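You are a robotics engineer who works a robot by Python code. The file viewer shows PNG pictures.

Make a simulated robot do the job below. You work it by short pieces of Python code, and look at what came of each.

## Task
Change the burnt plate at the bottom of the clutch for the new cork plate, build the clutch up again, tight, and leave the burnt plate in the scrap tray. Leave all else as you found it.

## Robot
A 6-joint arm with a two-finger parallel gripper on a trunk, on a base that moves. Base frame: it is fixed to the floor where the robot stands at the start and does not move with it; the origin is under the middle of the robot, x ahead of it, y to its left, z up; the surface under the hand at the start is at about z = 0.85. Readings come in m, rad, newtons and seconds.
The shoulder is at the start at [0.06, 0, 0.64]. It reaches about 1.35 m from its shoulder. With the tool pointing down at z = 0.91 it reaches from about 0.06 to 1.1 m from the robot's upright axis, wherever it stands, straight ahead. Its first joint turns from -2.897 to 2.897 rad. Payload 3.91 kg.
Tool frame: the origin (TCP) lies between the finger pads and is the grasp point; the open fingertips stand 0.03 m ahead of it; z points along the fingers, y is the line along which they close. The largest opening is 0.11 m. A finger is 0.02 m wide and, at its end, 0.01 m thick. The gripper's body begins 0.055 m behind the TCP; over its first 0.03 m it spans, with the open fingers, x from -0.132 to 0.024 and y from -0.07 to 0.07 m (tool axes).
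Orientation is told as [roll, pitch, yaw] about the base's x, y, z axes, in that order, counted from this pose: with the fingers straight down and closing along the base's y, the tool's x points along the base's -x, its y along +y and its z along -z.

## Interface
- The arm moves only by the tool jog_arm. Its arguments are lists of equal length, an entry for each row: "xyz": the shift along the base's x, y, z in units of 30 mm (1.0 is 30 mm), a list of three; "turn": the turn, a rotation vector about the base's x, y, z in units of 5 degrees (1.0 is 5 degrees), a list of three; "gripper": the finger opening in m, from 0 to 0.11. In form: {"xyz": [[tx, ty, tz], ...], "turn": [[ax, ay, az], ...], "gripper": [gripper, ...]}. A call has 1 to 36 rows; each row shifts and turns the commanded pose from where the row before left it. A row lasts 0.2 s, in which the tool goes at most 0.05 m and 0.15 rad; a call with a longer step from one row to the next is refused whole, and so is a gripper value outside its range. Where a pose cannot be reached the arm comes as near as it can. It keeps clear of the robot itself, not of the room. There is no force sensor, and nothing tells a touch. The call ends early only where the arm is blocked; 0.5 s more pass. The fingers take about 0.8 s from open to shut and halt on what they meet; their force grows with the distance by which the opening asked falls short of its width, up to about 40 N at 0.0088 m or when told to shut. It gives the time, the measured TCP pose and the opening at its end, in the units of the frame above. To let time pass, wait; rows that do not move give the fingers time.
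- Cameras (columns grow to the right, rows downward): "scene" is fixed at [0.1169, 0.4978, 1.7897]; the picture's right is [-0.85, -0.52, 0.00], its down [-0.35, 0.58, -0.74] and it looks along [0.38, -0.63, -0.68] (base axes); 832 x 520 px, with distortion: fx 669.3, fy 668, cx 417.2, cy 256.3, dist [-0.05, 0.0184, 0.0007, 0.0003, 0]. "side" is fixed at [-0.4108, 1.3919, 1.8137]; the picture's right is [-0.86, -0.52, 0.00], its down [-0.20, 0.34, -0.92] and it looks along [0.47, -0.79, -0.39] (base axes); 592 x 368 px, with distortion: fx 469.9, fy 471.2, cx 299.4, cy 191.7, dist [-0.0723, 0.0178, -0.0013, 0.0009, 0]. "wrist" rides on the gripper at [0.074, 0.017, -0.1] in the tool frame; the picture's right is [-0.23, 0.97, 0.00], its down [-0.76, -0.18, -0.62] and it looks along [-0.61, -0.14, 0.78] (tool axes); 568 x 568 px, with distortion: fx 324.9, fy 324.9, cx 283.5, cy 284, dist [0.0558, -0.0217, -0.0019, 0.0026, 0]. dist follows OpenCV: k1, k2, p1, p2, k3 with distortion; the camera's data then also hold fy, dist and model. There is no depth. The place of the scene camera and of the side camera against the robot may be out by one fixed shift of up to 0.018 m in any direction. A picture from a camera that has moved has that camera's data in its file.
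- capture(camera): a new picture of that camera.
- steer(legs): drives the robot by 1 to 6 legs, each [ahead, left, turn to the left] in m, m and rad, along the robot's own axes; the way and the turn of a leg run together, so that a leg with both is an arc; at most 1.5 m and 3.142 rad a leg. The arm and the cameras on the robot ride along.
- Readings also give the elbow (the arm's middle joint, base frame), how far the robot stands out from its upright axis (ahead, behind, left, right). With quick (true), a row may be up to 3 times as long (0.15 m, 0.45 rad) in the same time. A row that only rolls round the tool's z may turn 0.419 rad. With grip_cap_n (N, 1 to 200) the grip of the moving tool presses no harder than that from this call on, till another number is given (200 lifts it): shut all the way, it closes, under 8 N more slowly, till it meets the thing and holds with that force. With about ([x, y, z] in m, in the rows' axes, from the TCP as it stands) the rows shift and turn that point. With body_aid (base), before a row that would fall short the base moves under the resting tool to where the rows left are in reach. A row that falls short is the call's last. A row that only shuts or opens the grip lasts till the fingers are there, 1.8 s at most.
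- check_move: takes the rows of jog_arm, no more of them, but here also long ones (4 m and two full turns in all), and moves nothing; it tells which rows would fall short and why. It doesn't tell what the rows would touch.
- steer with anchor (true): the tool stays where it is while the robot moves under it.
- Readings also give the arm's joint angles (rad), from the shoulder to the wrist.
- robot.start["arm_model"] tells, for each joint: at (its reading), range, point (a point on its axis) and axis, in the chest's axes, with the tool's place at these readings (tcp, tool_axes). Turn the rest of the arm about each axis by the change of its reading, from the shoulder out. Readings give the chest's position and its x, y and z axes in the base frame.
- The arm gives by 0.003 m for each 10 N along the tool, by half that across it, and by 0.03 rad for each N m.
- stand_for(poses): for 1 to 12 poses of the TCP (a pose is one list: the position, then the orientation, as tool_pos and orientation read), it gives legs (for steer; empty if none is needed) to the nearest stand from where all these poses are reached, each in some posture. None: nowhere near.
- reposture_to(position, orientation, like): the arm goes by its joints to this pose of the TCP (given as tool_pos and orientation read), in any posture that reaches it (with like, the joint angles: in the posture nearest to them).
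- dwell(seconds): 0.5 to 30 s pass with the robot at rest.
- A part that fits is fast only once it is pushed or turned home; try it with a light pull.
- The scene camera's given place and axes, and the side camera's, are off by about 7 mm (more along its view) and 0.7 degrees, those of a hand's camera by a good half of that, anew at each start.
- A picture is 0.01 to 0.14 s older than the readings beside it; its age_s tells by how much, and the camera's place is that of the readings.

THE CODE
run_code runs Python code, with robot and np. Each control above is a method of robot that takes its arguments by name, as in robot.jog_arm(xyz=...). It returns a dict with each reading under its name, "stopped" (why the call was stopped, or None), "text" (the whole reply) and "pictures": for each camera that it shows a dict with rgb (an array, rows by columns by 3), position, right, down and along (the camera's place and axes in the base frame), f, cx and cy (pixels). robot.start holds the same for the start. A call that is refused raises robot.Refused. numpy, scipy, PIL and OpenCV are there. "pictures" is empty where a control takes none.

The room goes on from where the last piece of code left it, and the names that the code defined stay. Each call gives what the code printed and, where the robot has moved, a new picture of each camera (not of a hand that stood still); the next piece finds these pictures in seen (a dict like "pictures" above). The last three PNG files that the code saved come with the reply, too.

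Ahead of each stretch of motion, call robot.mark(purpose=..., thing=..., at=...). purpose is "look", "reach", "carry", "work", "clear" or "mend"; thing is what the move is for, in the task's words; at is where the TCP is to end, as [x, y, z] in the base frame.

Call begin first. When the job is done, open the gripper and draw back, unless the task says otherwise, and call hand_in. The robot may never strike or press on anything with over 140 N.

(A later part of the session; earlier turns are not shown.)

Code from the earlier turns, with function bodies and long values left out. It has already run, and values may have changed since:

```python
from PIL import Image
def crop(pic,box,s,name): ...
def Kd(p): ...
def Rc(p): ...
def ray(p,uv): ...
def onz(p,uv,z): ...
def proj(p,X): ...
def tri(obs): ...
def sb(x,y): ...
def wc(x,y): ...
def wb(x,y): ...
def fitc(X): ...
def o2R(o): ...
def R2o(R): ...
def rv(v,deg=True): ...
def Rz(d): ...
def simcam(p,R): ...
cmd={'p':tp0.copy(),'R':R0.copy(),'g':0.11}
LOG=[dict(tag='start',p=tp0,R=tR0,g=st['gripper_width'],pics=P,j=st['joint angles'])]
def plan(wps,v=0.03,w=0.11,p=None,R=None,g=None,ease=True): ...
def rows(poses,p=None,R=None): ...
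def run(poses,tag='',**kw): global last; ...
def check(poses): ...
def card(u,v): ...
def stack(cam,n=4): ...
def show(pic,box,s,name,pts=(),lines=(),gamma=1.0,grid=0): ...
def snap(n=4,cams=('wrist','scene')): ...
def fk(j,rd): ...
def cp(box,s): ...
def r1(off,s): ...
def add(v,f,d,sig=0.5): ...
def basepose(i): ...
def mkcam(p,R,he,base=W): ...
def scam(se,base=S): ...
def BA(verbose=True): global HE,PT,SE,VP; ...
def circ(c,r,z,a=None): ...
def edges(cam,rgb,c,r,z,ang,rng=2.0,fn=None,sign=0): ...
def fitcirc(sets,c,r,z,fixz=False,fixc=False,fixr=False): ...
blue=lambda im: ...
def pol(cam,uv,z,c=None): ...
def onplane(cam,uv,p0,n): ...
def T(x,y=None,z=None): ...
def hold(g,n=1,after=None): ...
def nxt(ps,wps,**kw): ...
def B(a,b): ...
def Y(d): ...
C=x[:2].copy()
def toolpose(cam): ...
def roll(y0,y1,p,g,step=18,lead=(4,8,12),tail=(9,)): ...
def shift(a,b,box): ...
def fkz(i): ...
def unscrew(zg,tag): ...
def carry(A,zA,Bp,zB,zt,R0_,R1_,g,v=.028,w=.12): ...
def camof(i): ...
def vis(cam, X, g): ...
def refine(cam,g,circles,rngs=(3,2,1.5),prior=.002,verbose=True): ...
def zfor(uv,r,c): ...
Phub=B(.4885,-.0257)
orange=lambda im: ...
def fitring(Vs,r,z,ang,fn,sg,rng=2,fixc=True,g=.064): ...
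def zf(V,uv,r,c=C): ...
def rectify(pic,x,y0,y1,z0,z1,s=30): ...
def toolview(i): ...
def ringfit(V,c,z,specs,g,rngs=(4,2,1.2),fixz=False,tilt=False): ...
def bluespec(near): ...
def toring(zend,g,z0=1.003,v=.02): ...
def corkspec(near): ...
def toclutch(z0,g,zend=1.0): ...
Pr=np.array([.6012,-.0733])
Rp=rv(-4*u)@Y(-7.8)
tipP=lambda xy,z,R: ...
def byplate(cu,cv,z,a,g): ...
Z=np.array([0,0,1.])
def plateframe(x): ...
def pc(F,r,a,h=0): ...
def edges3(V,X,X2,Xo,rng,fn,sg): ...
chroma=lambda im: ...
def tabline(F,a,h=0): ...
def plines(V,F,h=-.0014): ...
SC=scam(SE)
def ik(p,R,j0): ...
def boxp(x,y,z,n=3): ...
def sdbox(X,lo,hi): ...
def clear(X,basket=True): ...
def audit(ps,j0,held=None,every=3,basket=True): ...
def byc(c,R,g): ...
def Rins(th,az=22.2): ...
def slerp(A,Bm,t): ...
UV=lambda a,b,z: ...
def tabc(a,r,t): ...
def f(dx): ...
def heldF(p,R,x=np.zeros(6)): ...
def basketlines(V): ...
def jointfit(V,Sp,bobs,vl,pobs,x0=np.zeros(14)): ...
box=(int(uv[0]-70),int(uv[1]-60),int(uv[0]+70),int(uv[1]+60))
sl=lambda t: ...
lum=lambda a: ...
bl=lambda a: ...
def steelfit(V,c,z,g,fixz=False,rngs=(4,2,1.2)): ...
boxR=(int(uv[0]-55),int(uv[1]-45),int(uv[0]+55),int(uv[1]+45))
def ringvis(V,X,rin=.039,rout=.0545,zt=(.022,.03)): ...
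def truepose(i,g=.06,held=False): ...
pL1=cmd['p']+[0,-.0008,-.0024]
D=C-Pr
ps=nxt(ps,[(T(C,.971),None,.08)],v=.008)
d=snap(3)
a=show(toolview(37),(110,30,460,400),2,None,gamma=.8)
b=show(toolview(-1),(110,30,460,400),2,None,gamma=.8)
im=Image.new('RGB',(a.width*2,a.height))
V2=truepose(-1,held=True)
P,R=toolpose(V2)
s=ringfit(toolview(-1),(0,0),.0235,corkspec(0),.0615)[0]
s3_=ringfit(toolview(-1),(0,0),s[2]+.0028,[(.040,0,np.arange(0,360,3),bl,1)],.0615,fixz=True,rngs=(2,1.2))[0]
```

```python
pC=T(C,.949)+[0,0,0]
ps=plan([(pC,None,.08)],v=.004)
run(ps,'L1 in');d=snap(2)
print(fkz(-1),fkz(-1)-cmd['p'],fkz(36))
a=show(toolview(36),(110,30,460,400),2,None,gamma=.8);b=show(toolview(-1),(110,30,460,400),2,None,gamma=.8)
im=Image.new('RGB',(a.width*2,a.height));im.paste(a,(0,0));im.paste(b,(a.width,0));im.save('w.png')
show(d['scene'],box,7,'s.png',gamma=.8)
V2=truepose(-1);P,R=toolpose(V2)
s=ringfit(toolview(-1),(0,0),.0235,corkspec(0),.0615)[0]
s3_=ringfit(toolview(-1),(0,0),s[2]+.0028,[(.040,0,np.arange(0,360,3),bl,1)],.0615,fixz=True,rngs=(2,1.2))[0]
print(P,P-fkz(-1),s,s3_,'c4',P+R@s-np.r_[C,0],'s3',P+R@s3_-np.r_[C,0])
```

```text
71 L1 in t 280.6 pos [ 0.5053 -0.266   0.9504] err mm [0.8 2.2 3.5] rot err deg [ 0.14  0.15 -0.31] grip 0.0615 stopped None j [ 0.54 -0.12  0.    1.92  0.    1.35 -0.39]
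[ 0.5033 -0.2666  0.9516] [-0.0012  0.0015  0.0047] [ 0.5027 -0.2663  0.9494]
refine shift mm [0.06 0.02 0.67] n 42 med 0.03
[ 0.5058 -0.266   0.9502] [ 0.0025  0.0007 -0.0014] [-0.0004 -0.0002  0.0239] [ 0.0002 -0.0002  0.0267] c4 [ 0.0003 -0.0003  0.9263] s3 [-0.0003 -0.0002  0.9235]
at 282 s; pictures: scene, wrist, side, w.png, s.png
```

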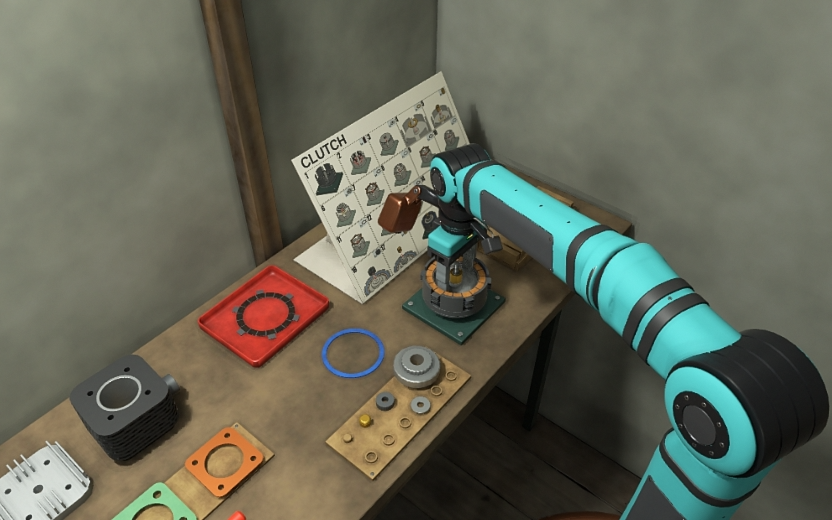

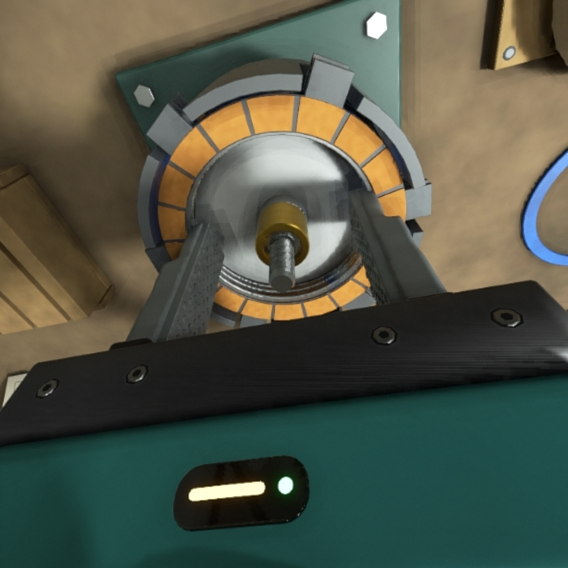

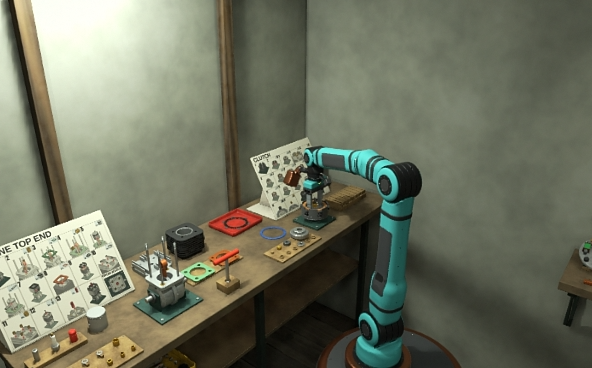

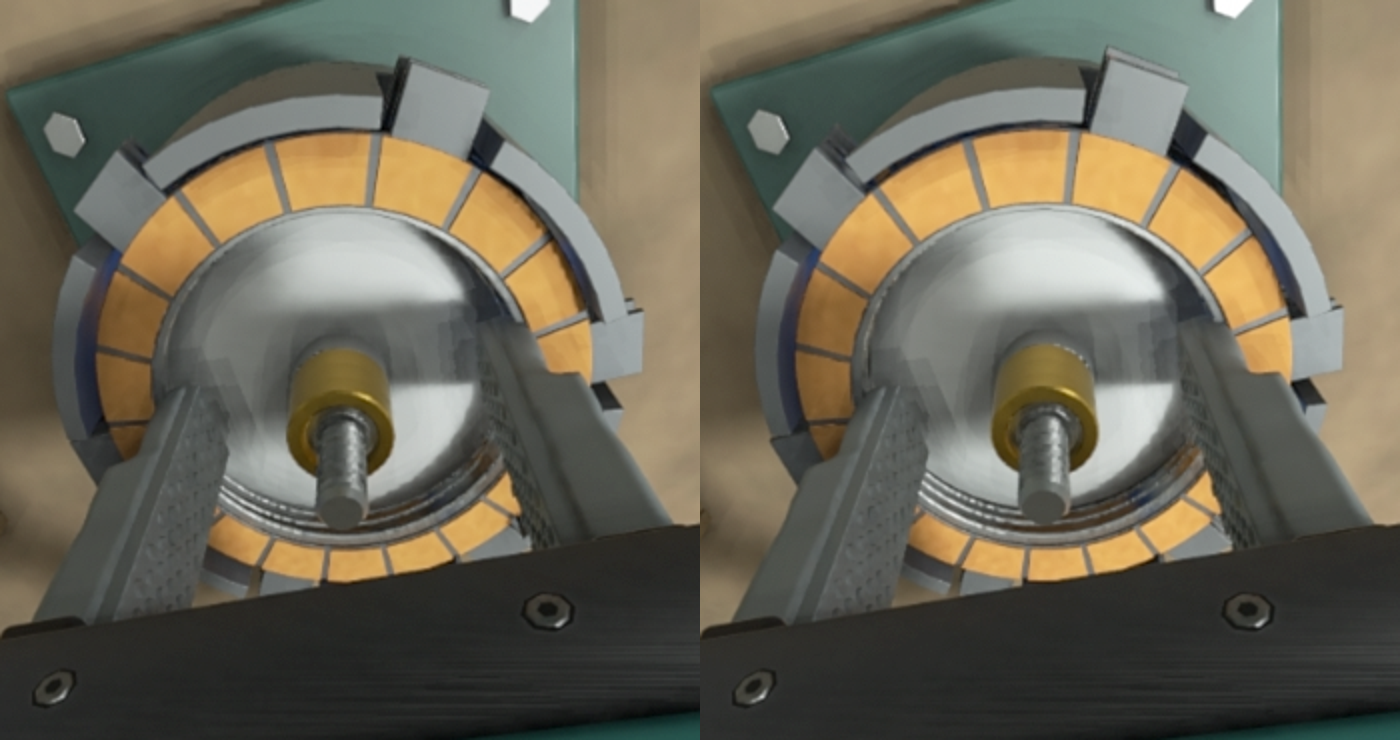

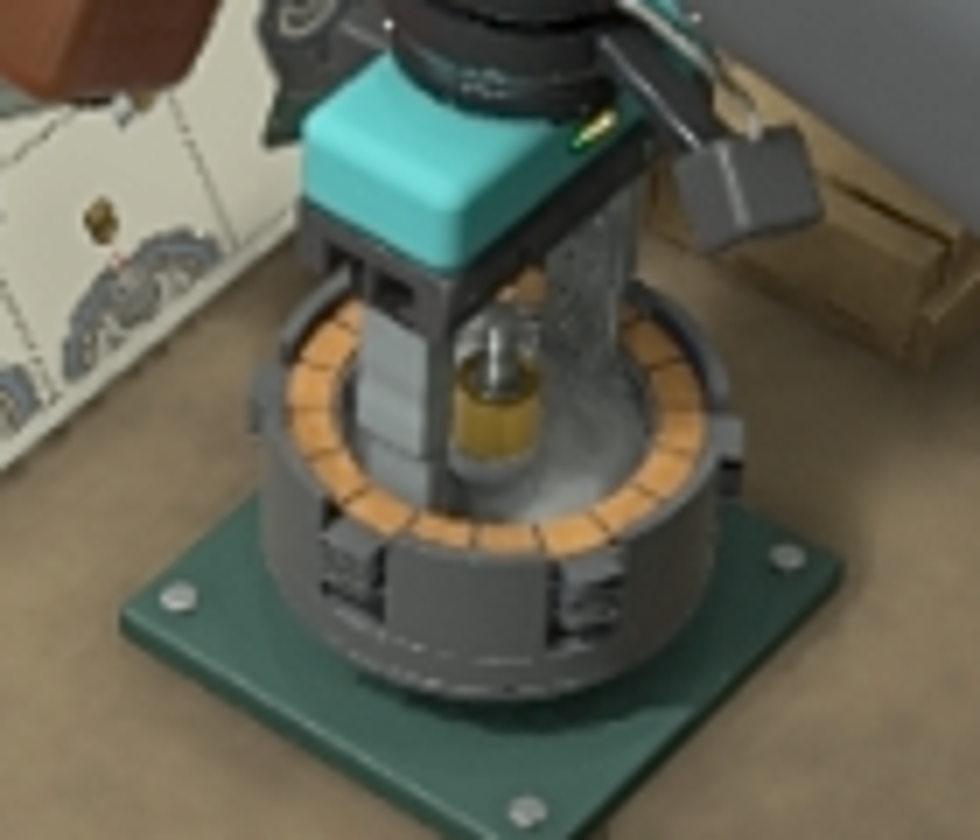

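```python
for i in list(range(0,35))+list(range(45,50)): print(i,LOG[i]['tag'],LOG[i].get('cp'),fkz(i),LOG[i]['g'],list(LOG[i]['pics'].keys()))
def sheet(items,name,cols=2):
    w=max(i.width for i in items);h=max(i.height for i in items);rws=-(-len(items)//cols)
    im=Image.new('RGB',(w*cols,h*rws))
    for k,a in enumerate(items): im.paste(a,((k%cols)*w,(k//cols)*h))
    im.save(name)
sheet([show(LOG[i]['pics']['wrist'],(110,30,460,400),2,None,gamma=.8) for i in (25,26,27,28) if 'wrist' in LOG[i]['pics']],'w.png')
sheet([show(LOG[i]['pics']['wrist'],(60,0,510,400),1.6,None,gamma=.8) for i in (46,47,48,32) if 'wrist' in LOG[i]['pics']],'w2.png')
print(Rp)
```

```text
0 start None [ 0.4207 -0.4383  1.1006] 0.1099 ['scene', 'wrist', 'side']
1 card [ 0.6329 -0.3731  1.1071] [ 0.6285 -0.3712  1.1095] 0.1099 ['scene', 'wrist', 'side']
2 above cap [ 0.505 -0.268  1.035] [ 0.5016 -0.2661  1.0361] 0.1099 ['wrist', 'scene']
3 grip cap [ 0.5074 -0.2682  0.9835] [ 0.504  -0.2664  0.9864] 0.0171 ['wrist', 'scene']
4 pull cap [ 0.5074 -0.2682  0.9915] [ 0.5033 -0.2662  0.994 ] 0.0171 ['wrist', 'scene']
5 cap over board [0.4983 0.0432 0.9145] [0.4944 0.0452 0.9179] 0.0171 ['wrist', 'scene']
6 set cap [0.4973 0.0362 0.8855] [0.4948 0.0373 0.889 ] 0.0278 ['wrist', 'scene']
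7 above nut [ 0.5074 -0.2682  1.0145] [ 0.5052 -0.2659  1.0175] 0.09 ['wrist', 'scene']
8 grip nut [ 0.506  -0.2681  0.9705] [ 0.5036 -0.2663  0.9727] 0.0289 ['wrist', 'scene']
9 unscrew 1 [ 0.506  -0.2681  0.9705] [ 0.5033 -0.2665  0.9743] 0.0288 ['wrist', 'scene']
10 pull nut [ 0.506  -0.2681  0.9755] [ 0.5033 -0.2665  0.9743] 0.0288 ['wrist', 'scene']
11 unscrew 2 regrip [ 0.506  -0.2681  0.9718] [ 0.5035 -0.2661  0.9743] 0.0283 []
12 unscrew 2 [ 0.506  -0.2681  0.9768] [ 0.5032 -0.2654  0.9759] 0.0283 ['wrist', 'scene']
13 unscrew 3 regrip [ 0.506  -0.2681  0.9732] [ 0.5033 -0.2664  0.9749] 0.027 []
14 unscrew 3 [ 0.506  -0.2681  0.9782] [ 0.5036 -0.2661  0.977 ] 0.027 ['wrist', 'scene']
15 unscrew 4 regrip [ 0.506  -0.2681  0.9746] [ 0.5037 -0.2662  0.9765] 0.028 []
16 unscrew 4 [ 0.506  -0.2681  0.9796] [ 0.5025 -0.2656  0.9791] 0.027 ['wrist', 'scene']
17 unscrew 5 regrip [ 0.506  -0.2681  0.976 ] [ 0.5028 -0.2662  0.9792] 0.0284 []
18 unscrew 5 [ 0.506  -0.2681  0.981 ] [ 0.5032 -0.2659  0.9836] 0.0266 ['wrist', 'scene']
19 set nut [ 0.4907 -0.0137  0.886 ] [ 0.4889 -0.0109  0.8886] 0.0418 ['wrist', 'scene']
20 above washer [ 0.5064 -0.268   1.004 ] [ 0.5049 -0.2664  1.0056] 0.0596 ['wrist', 'scene']
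21 grip washer [ 0.5047 -0.2677  0.9666] [ 0.5035 -0.265   0.9694] 0.0307 ['wrist', 'scene']
22 lift washer [ 0.5047 -0.2677  0.9988] [ 0.5027 -0.2652  1.001 ] 0.0307 ['wrist', 'scene']
23 washer down [ 0.437  -0.0367  0.8888] [ 0.4365 -0.034   0.8918] 0.0307 ['wrist', 'scene']
24 release washer [ 0.437  -0.0367  0.8888] [ 0.4358 -0.0339  0.8908] 0.0449 ['wrist', 'scene']
25 grip hub [ 0.5055 -0.2679  0.9603] [ 0.5036 -0.2668  0.963 ] 0.0515 ['wrist', 'scene']
26 pull hub [ 0.5055 -0.2679  0.9683] [ 0.5033 -0.2665  0.9716] 0.0515 ['wrist', 'scene']
27 hub up [ 0.5055 -0.2679  1.0388] [ 0.5033 -0.266   1.0422] 0.0515 ['wrist', 'scene']
28 hub down [ 0.4803 -0.0938  0.9098] [ 0.479  -0.0913  0.9175] 0.0515 ['wrist', 'scene']
29 release hub [ 0.4803 -0.0938  0.9136] [ 0.4781 -0.0912  0.9161] 0.0638 ['wrist', 'scene']
30 above ring [ 0.5047 -0.2679  1.0038] [ 0.5034 -0.2649  1.0075] 0.0638 ['wrist', 'scene']
31 spread in ring [ 0.5048 -0.2689  0.9538] [ 0.5036 -0.2668  0.957 ] 0.0761 ['wrist', 'scene']
32 pull ring [ 0.5048 -0.2689  0.9662] [ 0.5037 -0.2663  0.97  ] 0.0761 ['wrist', 'scene']
33 ring down [ 0.5999 -0.0752  0.8797] [ 0.5984 -0.0728  0.8837] 0.0761 ['wrist', 'scene']
34 release ring [ 0.5999 -0.0752  0.8797] [ 0.598  -0.0727  0.8837] 0.0648 ['wrist', 'scene']
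45 above burnt [ 0.512  -0.2139  0.9915] [ 0.5118 -0.211   0.996 ] 0.0361 ['wrist', 'scene']
46 pinch burnt [ 0.5118 -0.2142  0.9372] [ 0.5119 -0.2118  0.9416] 0.0217 ['wrist', 'scene']
47 lift burnt [ 0.5118 -0.2142  0.969 ] [ 0.5106 -0.2116  0.9732] 0.0217 ['wrist', 'scene']
48 burnt in tray [ 0.7448 -0.0267  0.8825] [ 0.7427 -0.0252  0.8888] 0.0217 ['wrist', 'scene']
49 release burnt [ 0.7448 -0.0267  0.8835] [ 0.7421 -0.0252  0.8887] 0.0288 []
[[-0.9907  0.1354 -0.0095]
 [ 0.1357  0.9883 -0.0691]
 [-0.     -0.0698 -0.9976]]
at 282 s; pictures: w.png, w2.png
```

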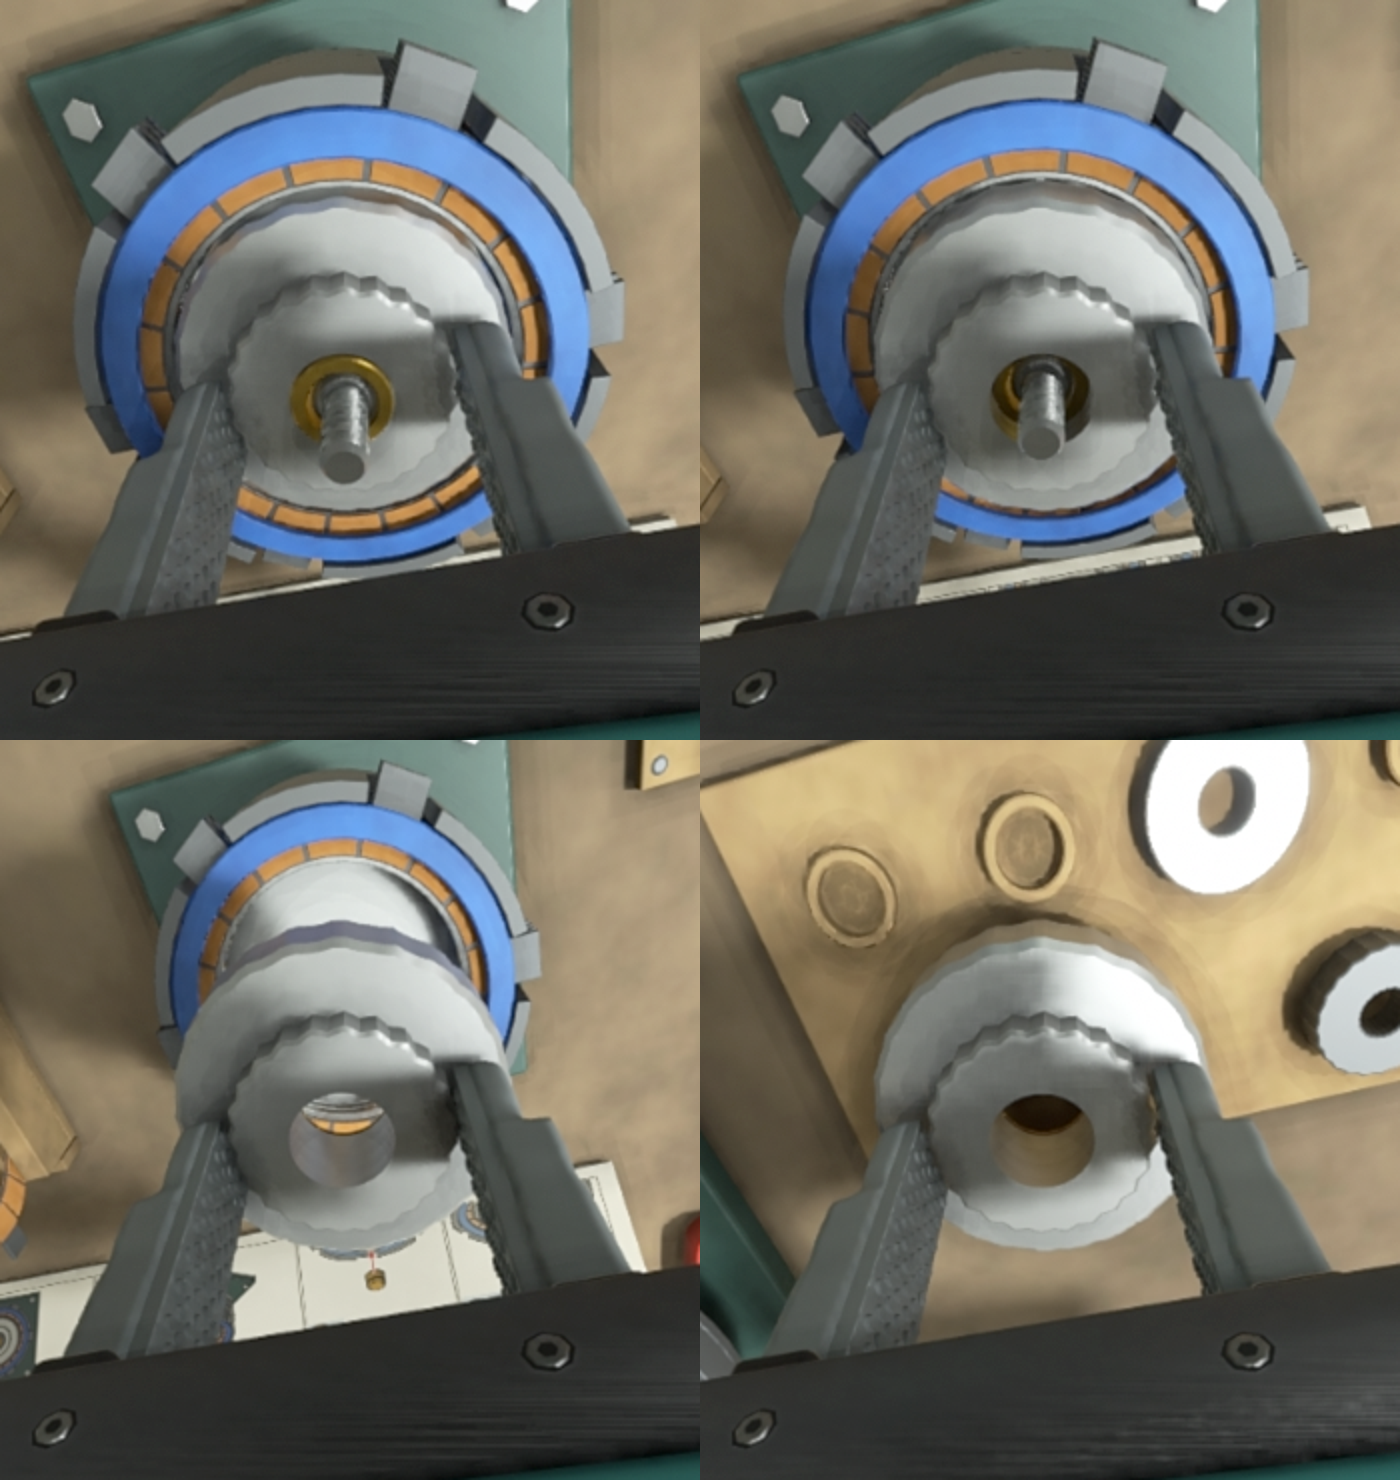

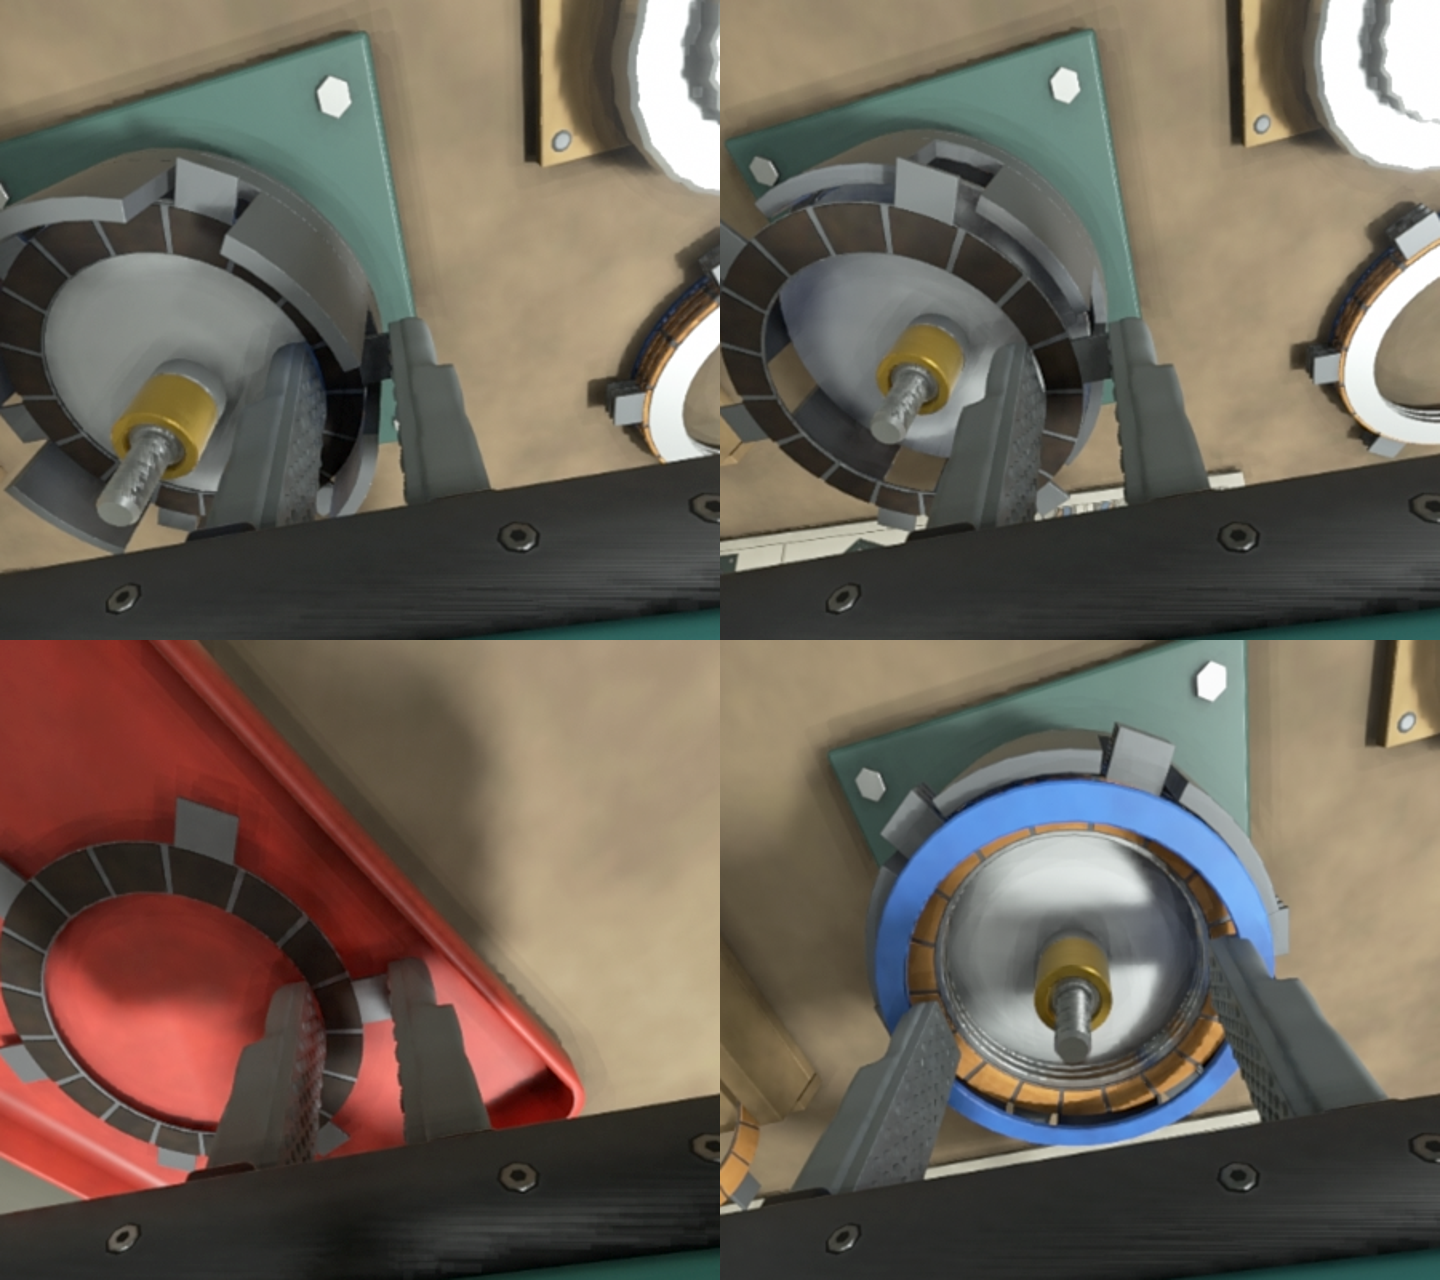

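```python
robot.mark(purpose='clear',thing='cork, steel and cork plates',at=list(T(C,1.0)))
pC2=cmd['p']+[0,0,-.0003]
run([(pC2,Y(-8),.08),(pC2,Y(-8),.052)],'release L1 in');snap(1)
pH=np.array([.4803,-.0938,.9136])
robot.mark(purpose='reach',thing='hub',at=list(pH))
A=T(C,1.003);D=pH-A;D[2]=0
ps=plan([(A,None,.052),(A+D*.15+Z*.005,None,.056),(A+D*.6-Z*.015,None,.064),(pH-D*.05+Z*.045,None,.064),(pH+Z*.022,None,.064)],v=.027)
run(ps,'above hub');d=snap(3)
sheet([show(LOG[i]['pics']['wrist'],(110,30,460,400),2,None,gamma=.8) for i in (-2,-1,29)],'w.png')
show(d['scene'],box,7,'s.png',gamma=.8)
print(fkz(-1),fkz(29))
```

```text
72 release L1 in t 283.4 pos [ 0.505  -0.2663  0.9502] err mm [0.5 1.9 3.6] rot err deg [ 0.15  0.27 -0.31] grip 0.052 stopped None j [ 0.54 -0.12  0.    1.92  0.    1.35 -0.39]
73 above hub t 287.2 pos [ 0.4813 -0.0912  0.9368] err mm [1.  2.6 1.2] rot err deg [ 0.15 -0.19 -0.25] grip 0.0636 stopped None j [ 0.22 -0.27  0.    2.07  0.    1.34 -0.07]
[ 0.4789 -0.0925  0.9384] [ 0.4781 -0.0912  0.9161]
at 287 s; pictures: scene, wrist, side, w.png, s.png
```

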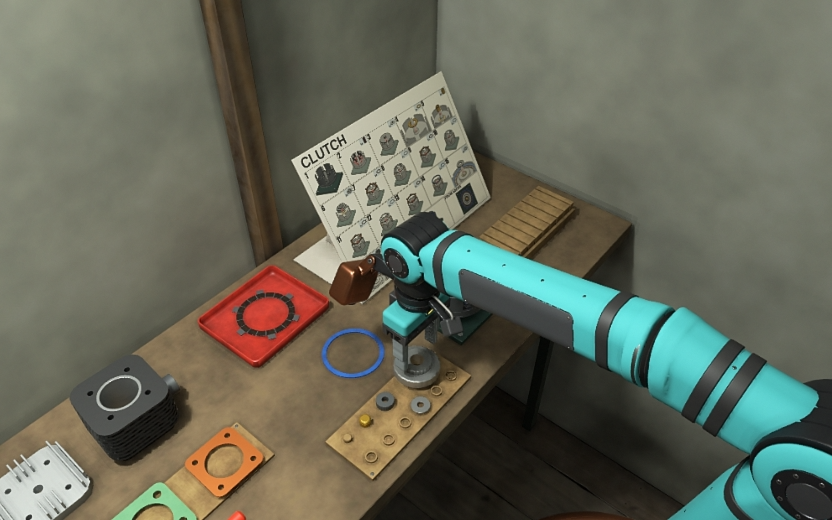

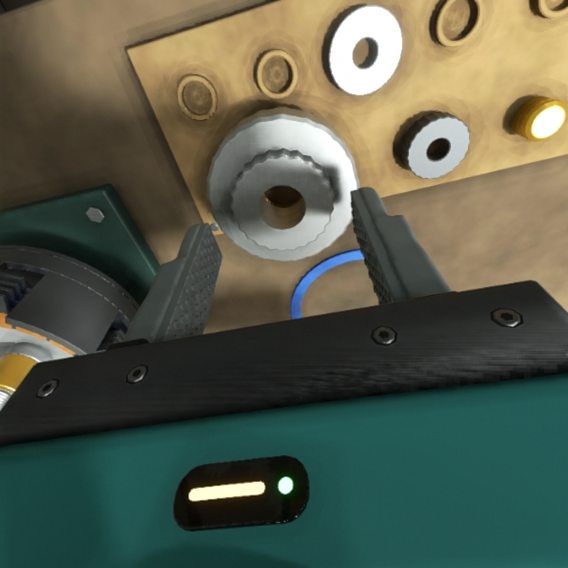

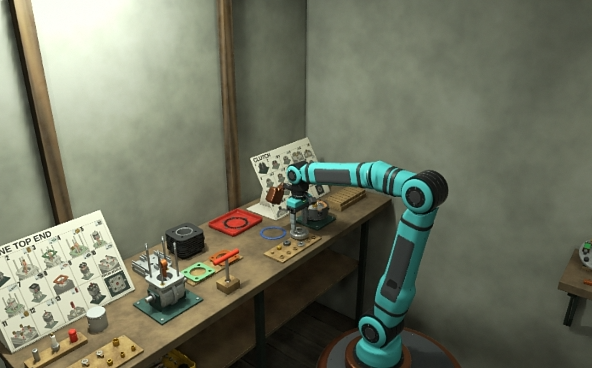

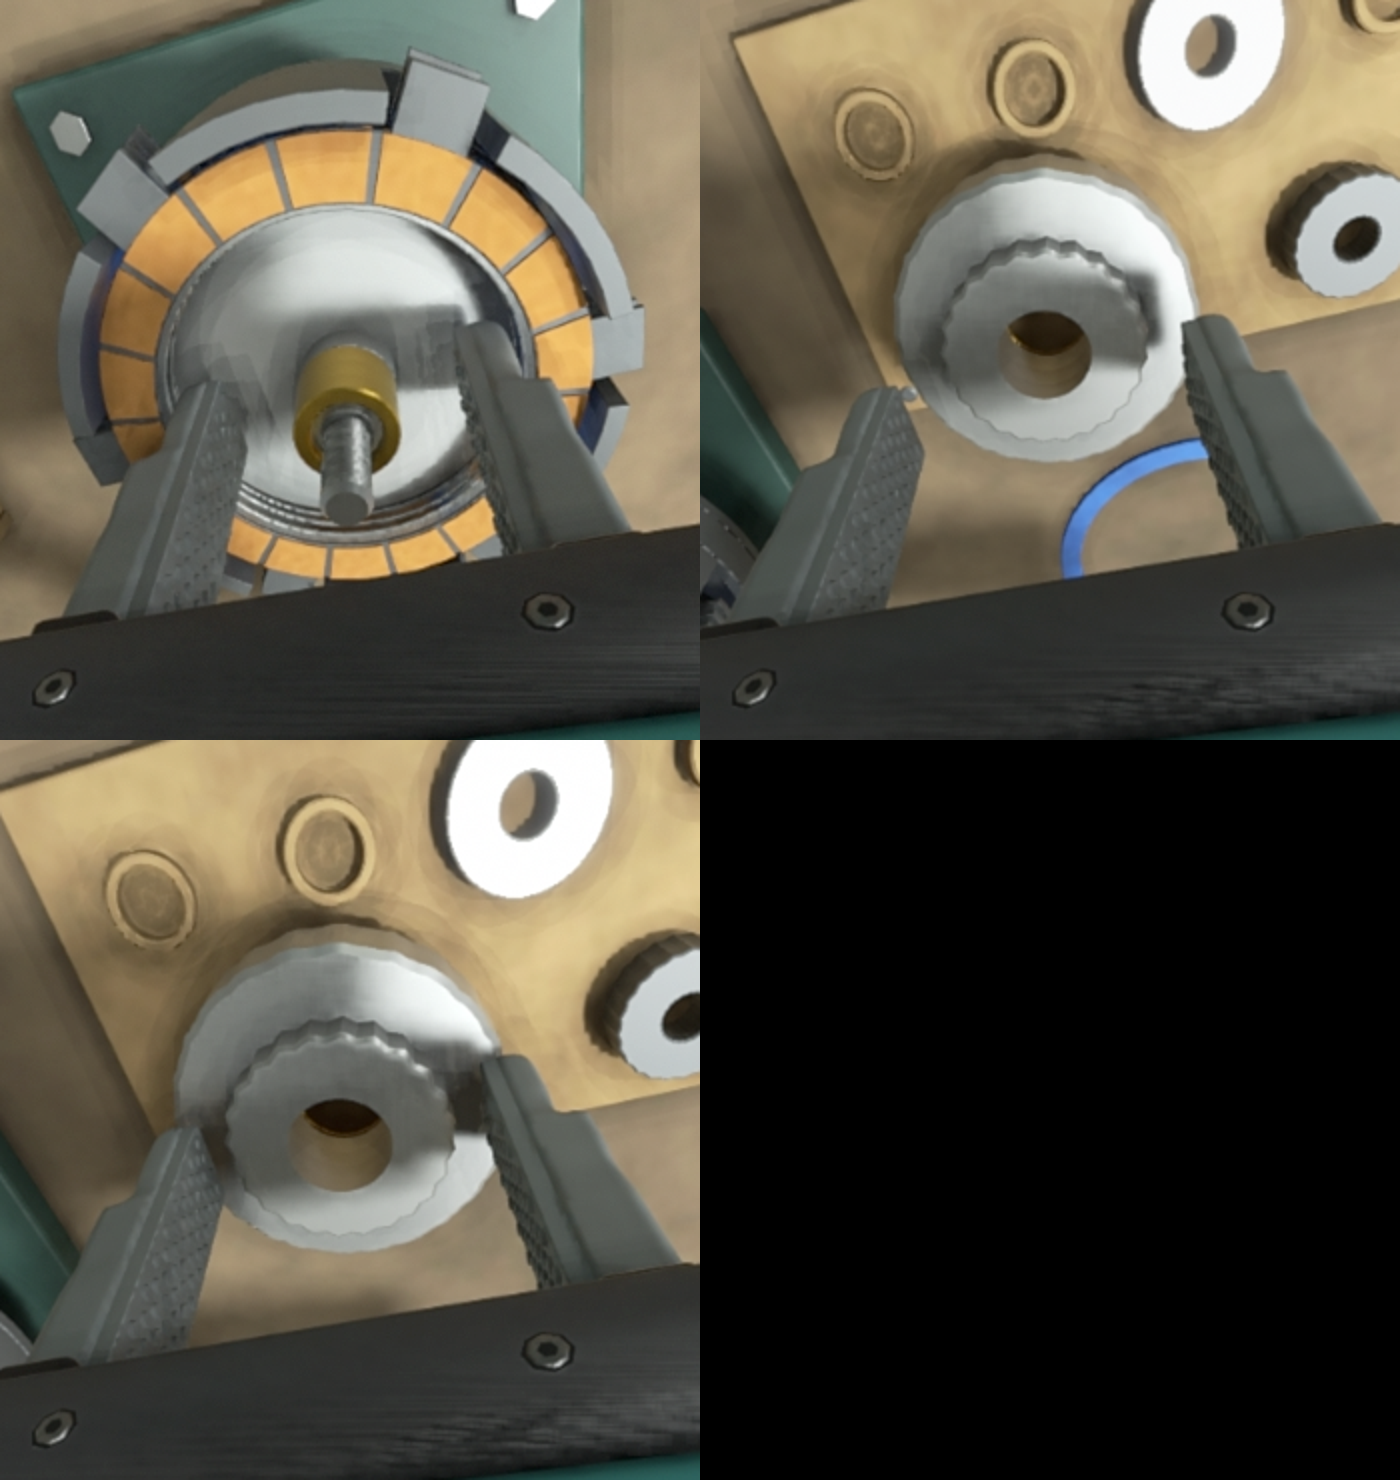

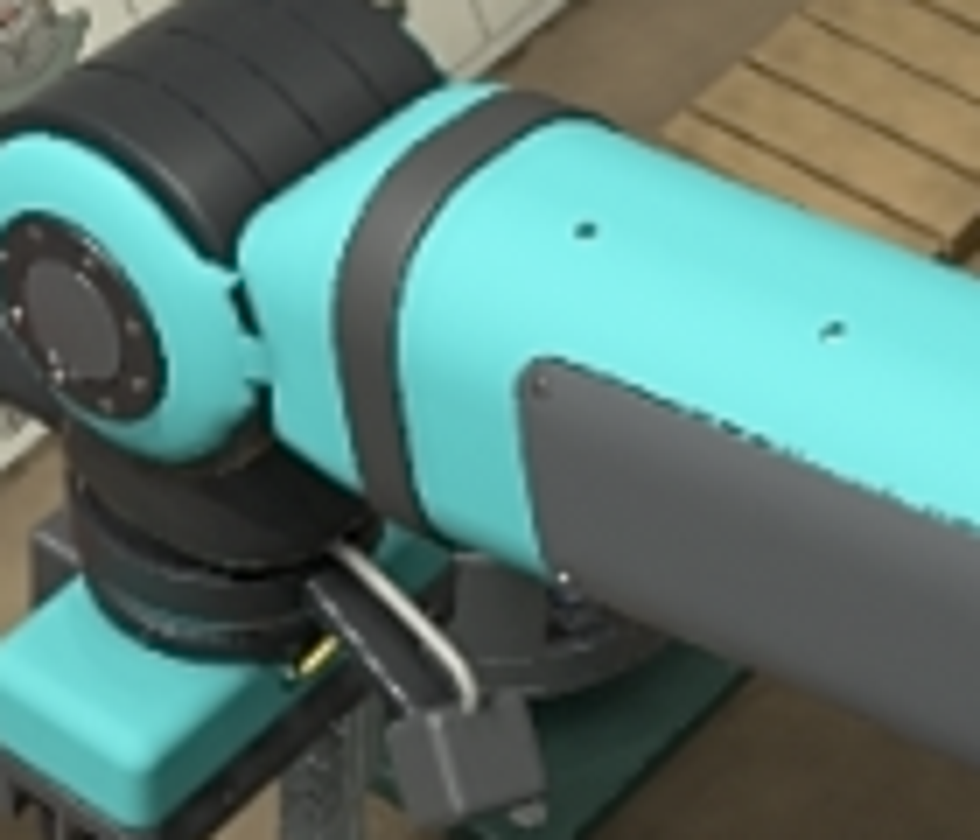

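```python
sat=lambda a:(a[...,0]-a[...,2])-.3*a[...,2]
def borefit(i,z,g,fixz=True,rngs=(4,2,1.2)):
    V=toolview(i);return ringfit(V,(0,0),z,[(.0118,0,np.arange(0,360,5),None,0)],g,fixz=fixz,rngs=rngs)
for i,z in ((27,.0242),(28,.0242),(29,.0238),(73,.0461)):
    print(i,borefit(i,z,LOG[i]['g']),borefit(i,z,LOG[i]['g'],False))
V=toolview(73);c=borefit(73,.0461,.064)[0]
a=show(V,(200,90,370,270),5,None,gamma=.8,lines=[proj(V,circ(c[:2],.0118,c[2])),proj(V,circ(c[:2],.039,c[2]+.0105))])
V=toolview(27);c=borefit(27,.0242,.0515)[0]
b=show(V,(190,110,380,290),5,None,gamma=.8,lines=[proj(V,circ(c[:2],.0118,c[2])),proj(V,circ(c[:2],.039,c[2]+.0105))])
sheet([a,b],'w.png')
sheet([show(toolview(i),(245,170,325,260),9,None,gamma=.7) for i in (27,28,29,73)],'w2.png')
```

```text
27 (array([ 0.0009, -0.0002,  0.0242]), np.float64(0.044), 70) (array([ 0.0008, -0.0002,  0.0244]), np.float64(0.042), 70)
28 (array([ 0.0008, -0.0003,  0.0242]), np.float64(0.075), 67) (array([ 0.0003, -0.0003,  0.0252]), np.float64(0.039), 68)
29 (array([ 0.    , -0.001 ,  0.0238]), np.float64(0.086), 67) (array([-0.0005, -0.0011,  0.0248]), np.float64(0.055), 71)
73 (array([0.0014, 0.0003, 0.0461]), np.float64(0.108), 72) (array([0.0006, 0.0002, 0.0477]), np.float64(0.057), 72)
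at 287 s; pictures: w.png, w2.png
```

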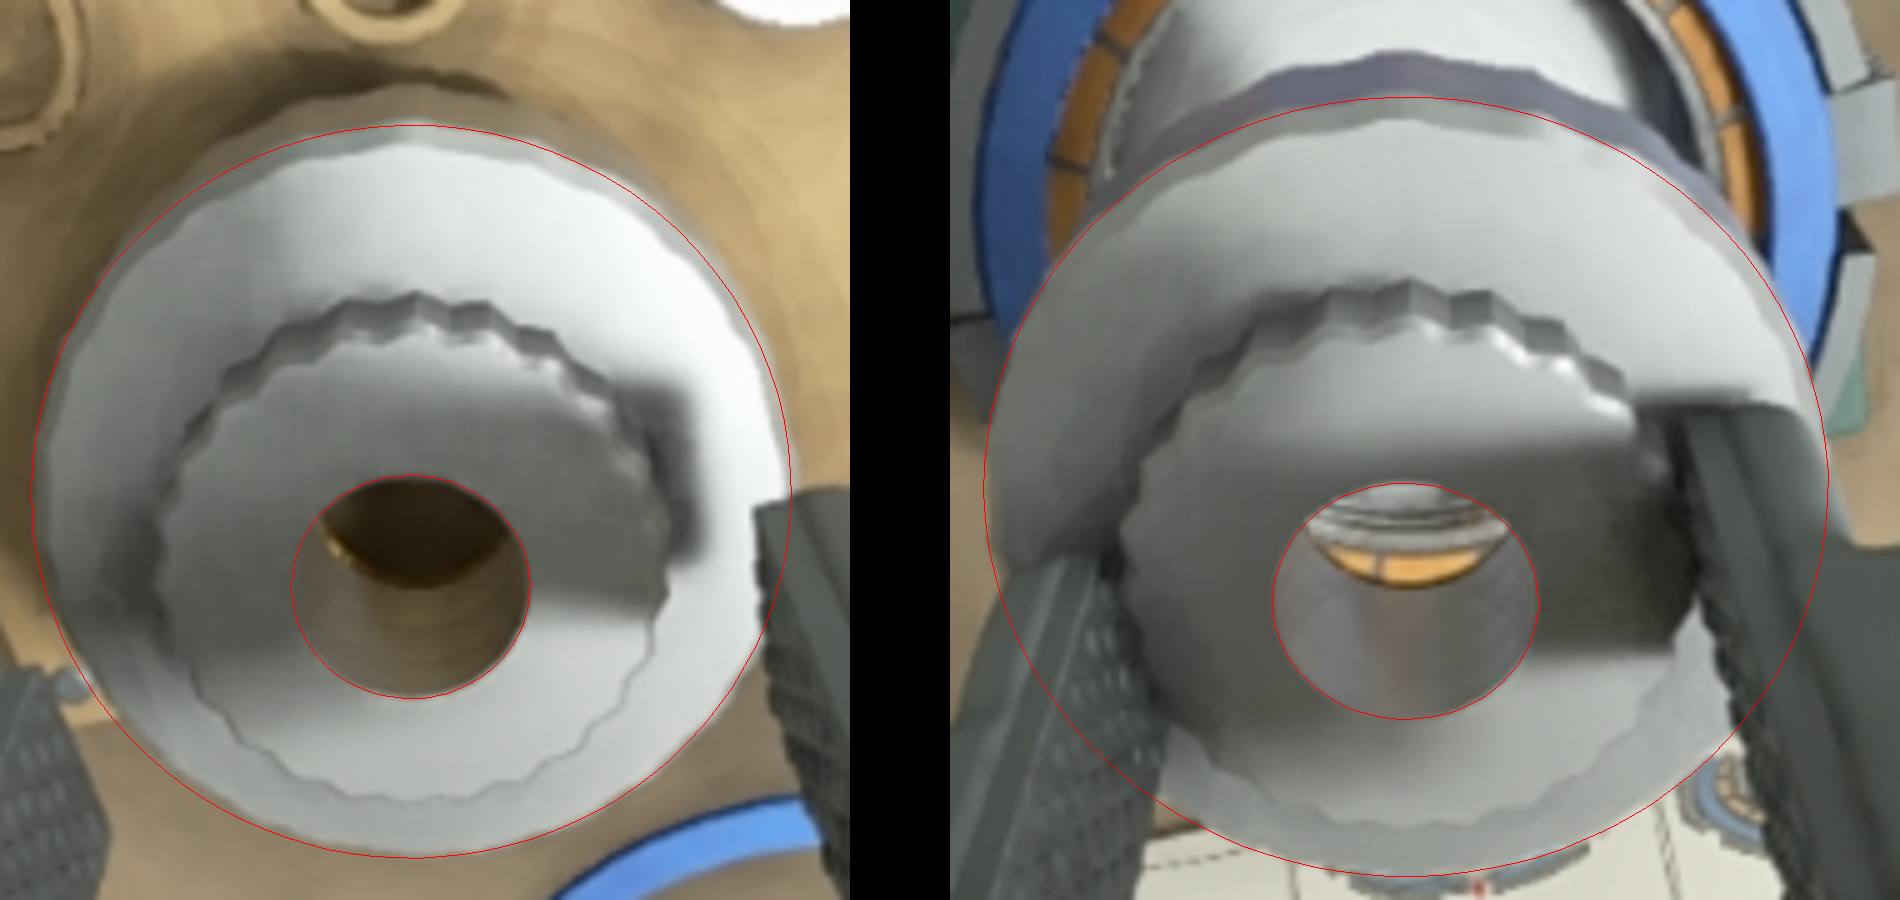

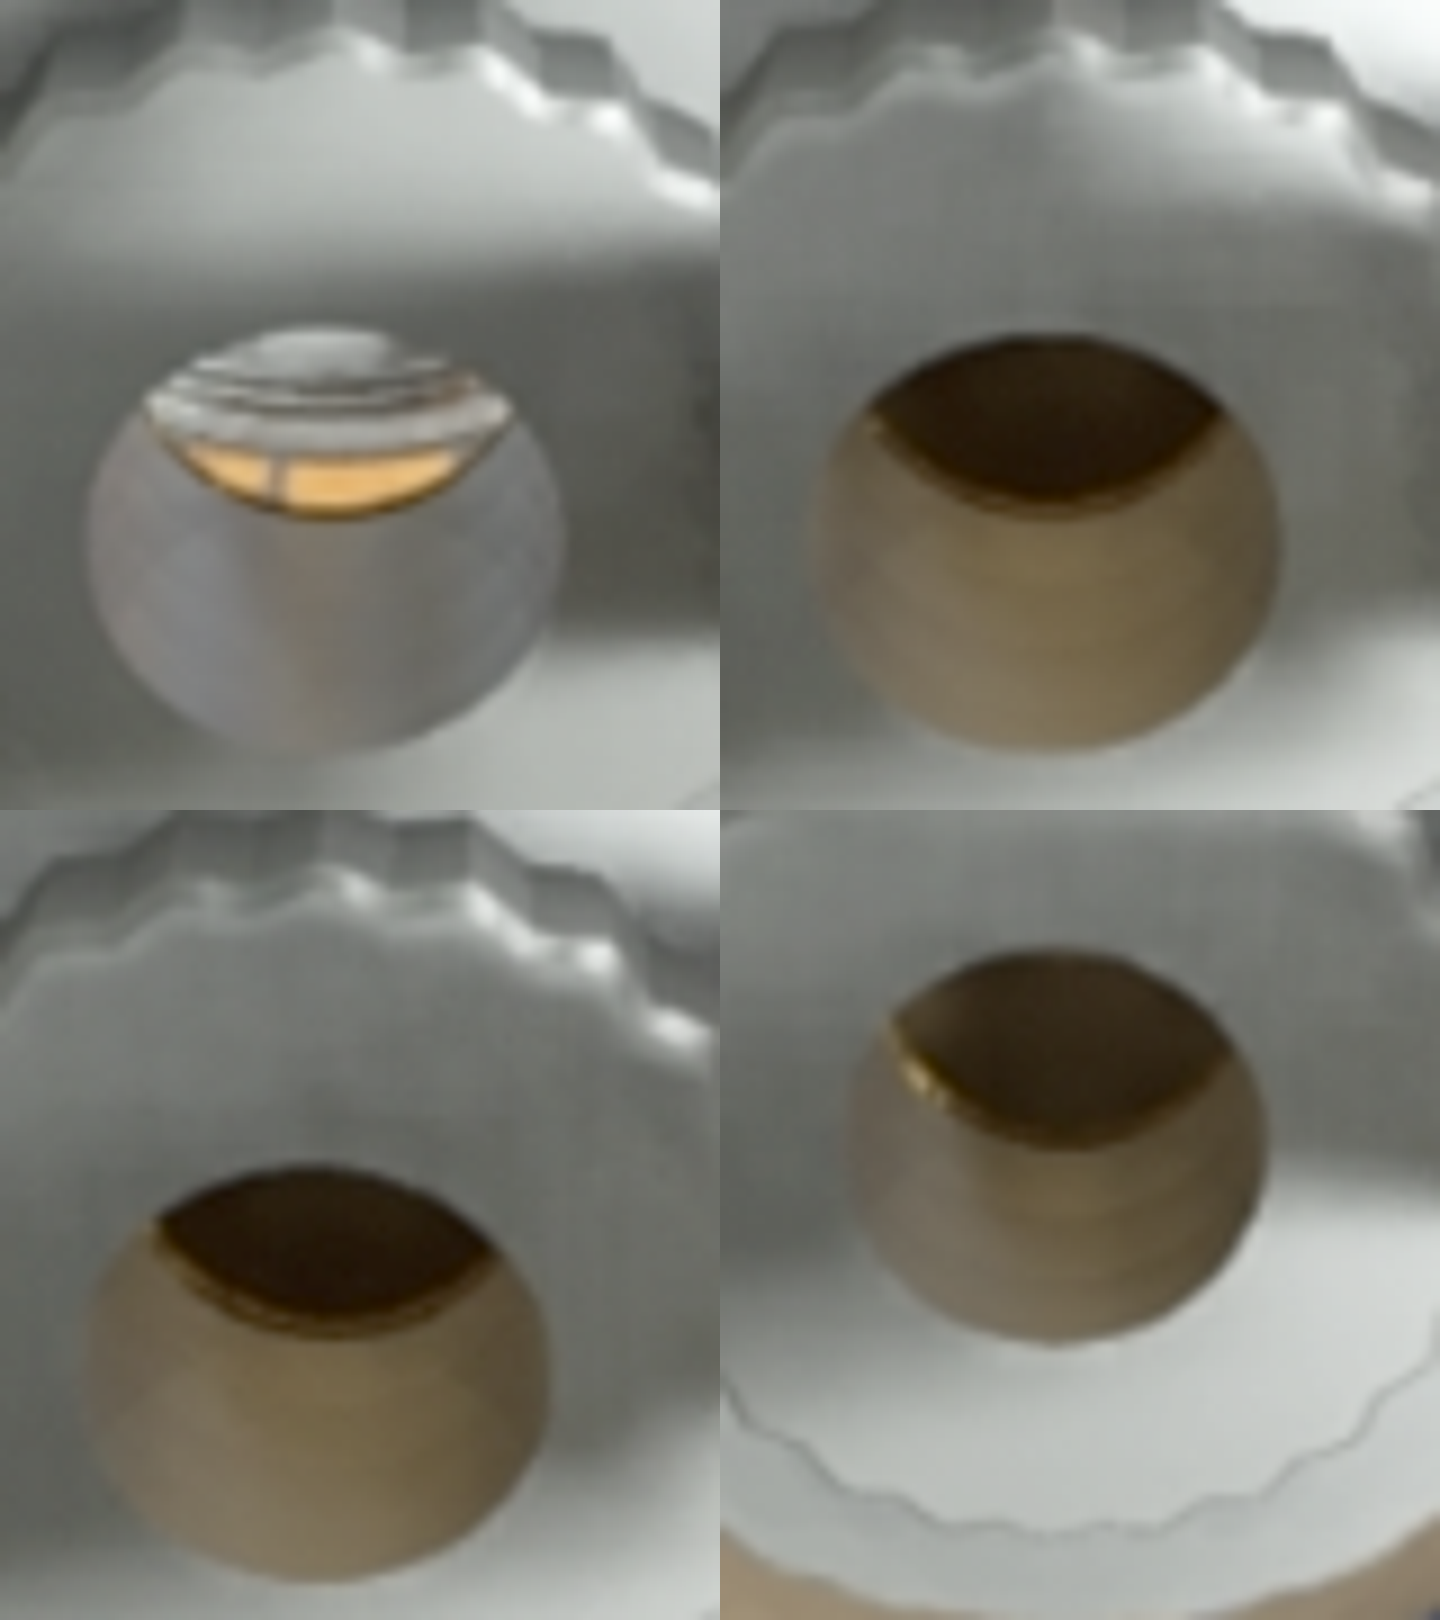

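```python
pH2=pH+[-.0004,.0004,0]
ps=plan([(pH2,None,.064)],v=.008)
ps+=hold(0,2,ps)
run(ps,'grip hub again');snap(1,('wrist',))
print(fkz(-1))
if .049<last['gripper_width']<.054:
    robot.mark(purpose='carry',thing='hub',at=list(T(C,.9617)))
    ps=plan([(pH2+Z*.005,None,0)],v=.0025)
    ps=nxt(ps,[(pH2+Z*.036,None,0)],v=.009)
    run(ps,'lift hub again')
d=snap(4,('wrist','scene','side'))
uv=proj(SC,np.r_[Phub,.88][None])[0];boxH=(int(uv[0]-50),int(uv[1]-45),int(uv[0]+50),int(uv[1]+45))
show(d['scene'],boxH,10,'s.png',gamma=.8)
sheet([show(toolview(i),(245,170,325,260),9,None,gamma=.7) for i in (-2,-1)],'w2.png')
show(d['wrist'],(110,30,460,400),3,'w.png',gamma=.8)
```

```text
74 grip hub again t 289.3 pos [ 0.4818 -0.0914  0.9163] err mm [1.9 2.  2.7] rot err deg [-0.16  0.08 -0.42] grip 0.0516 stopped None j [ 0.21 -0.26  0.    2.11 -0.    1.3  -0.07]
[ 0.4792 -0.0925  0.9164]
75 lift hub again t 291.3 pos [ 0.4812 -0.0912  0.9528] err mm [1.3 2.2 3.2] rot err deg [ 0.06  0.05 -0.31] grip 0.0516 stopped None j [ 0.22 -0.27  0.    2.05  0.    1.37 -0.07]
at 291 s; pictures: scene, wrist, side, s.png, w2.png, w.png
```

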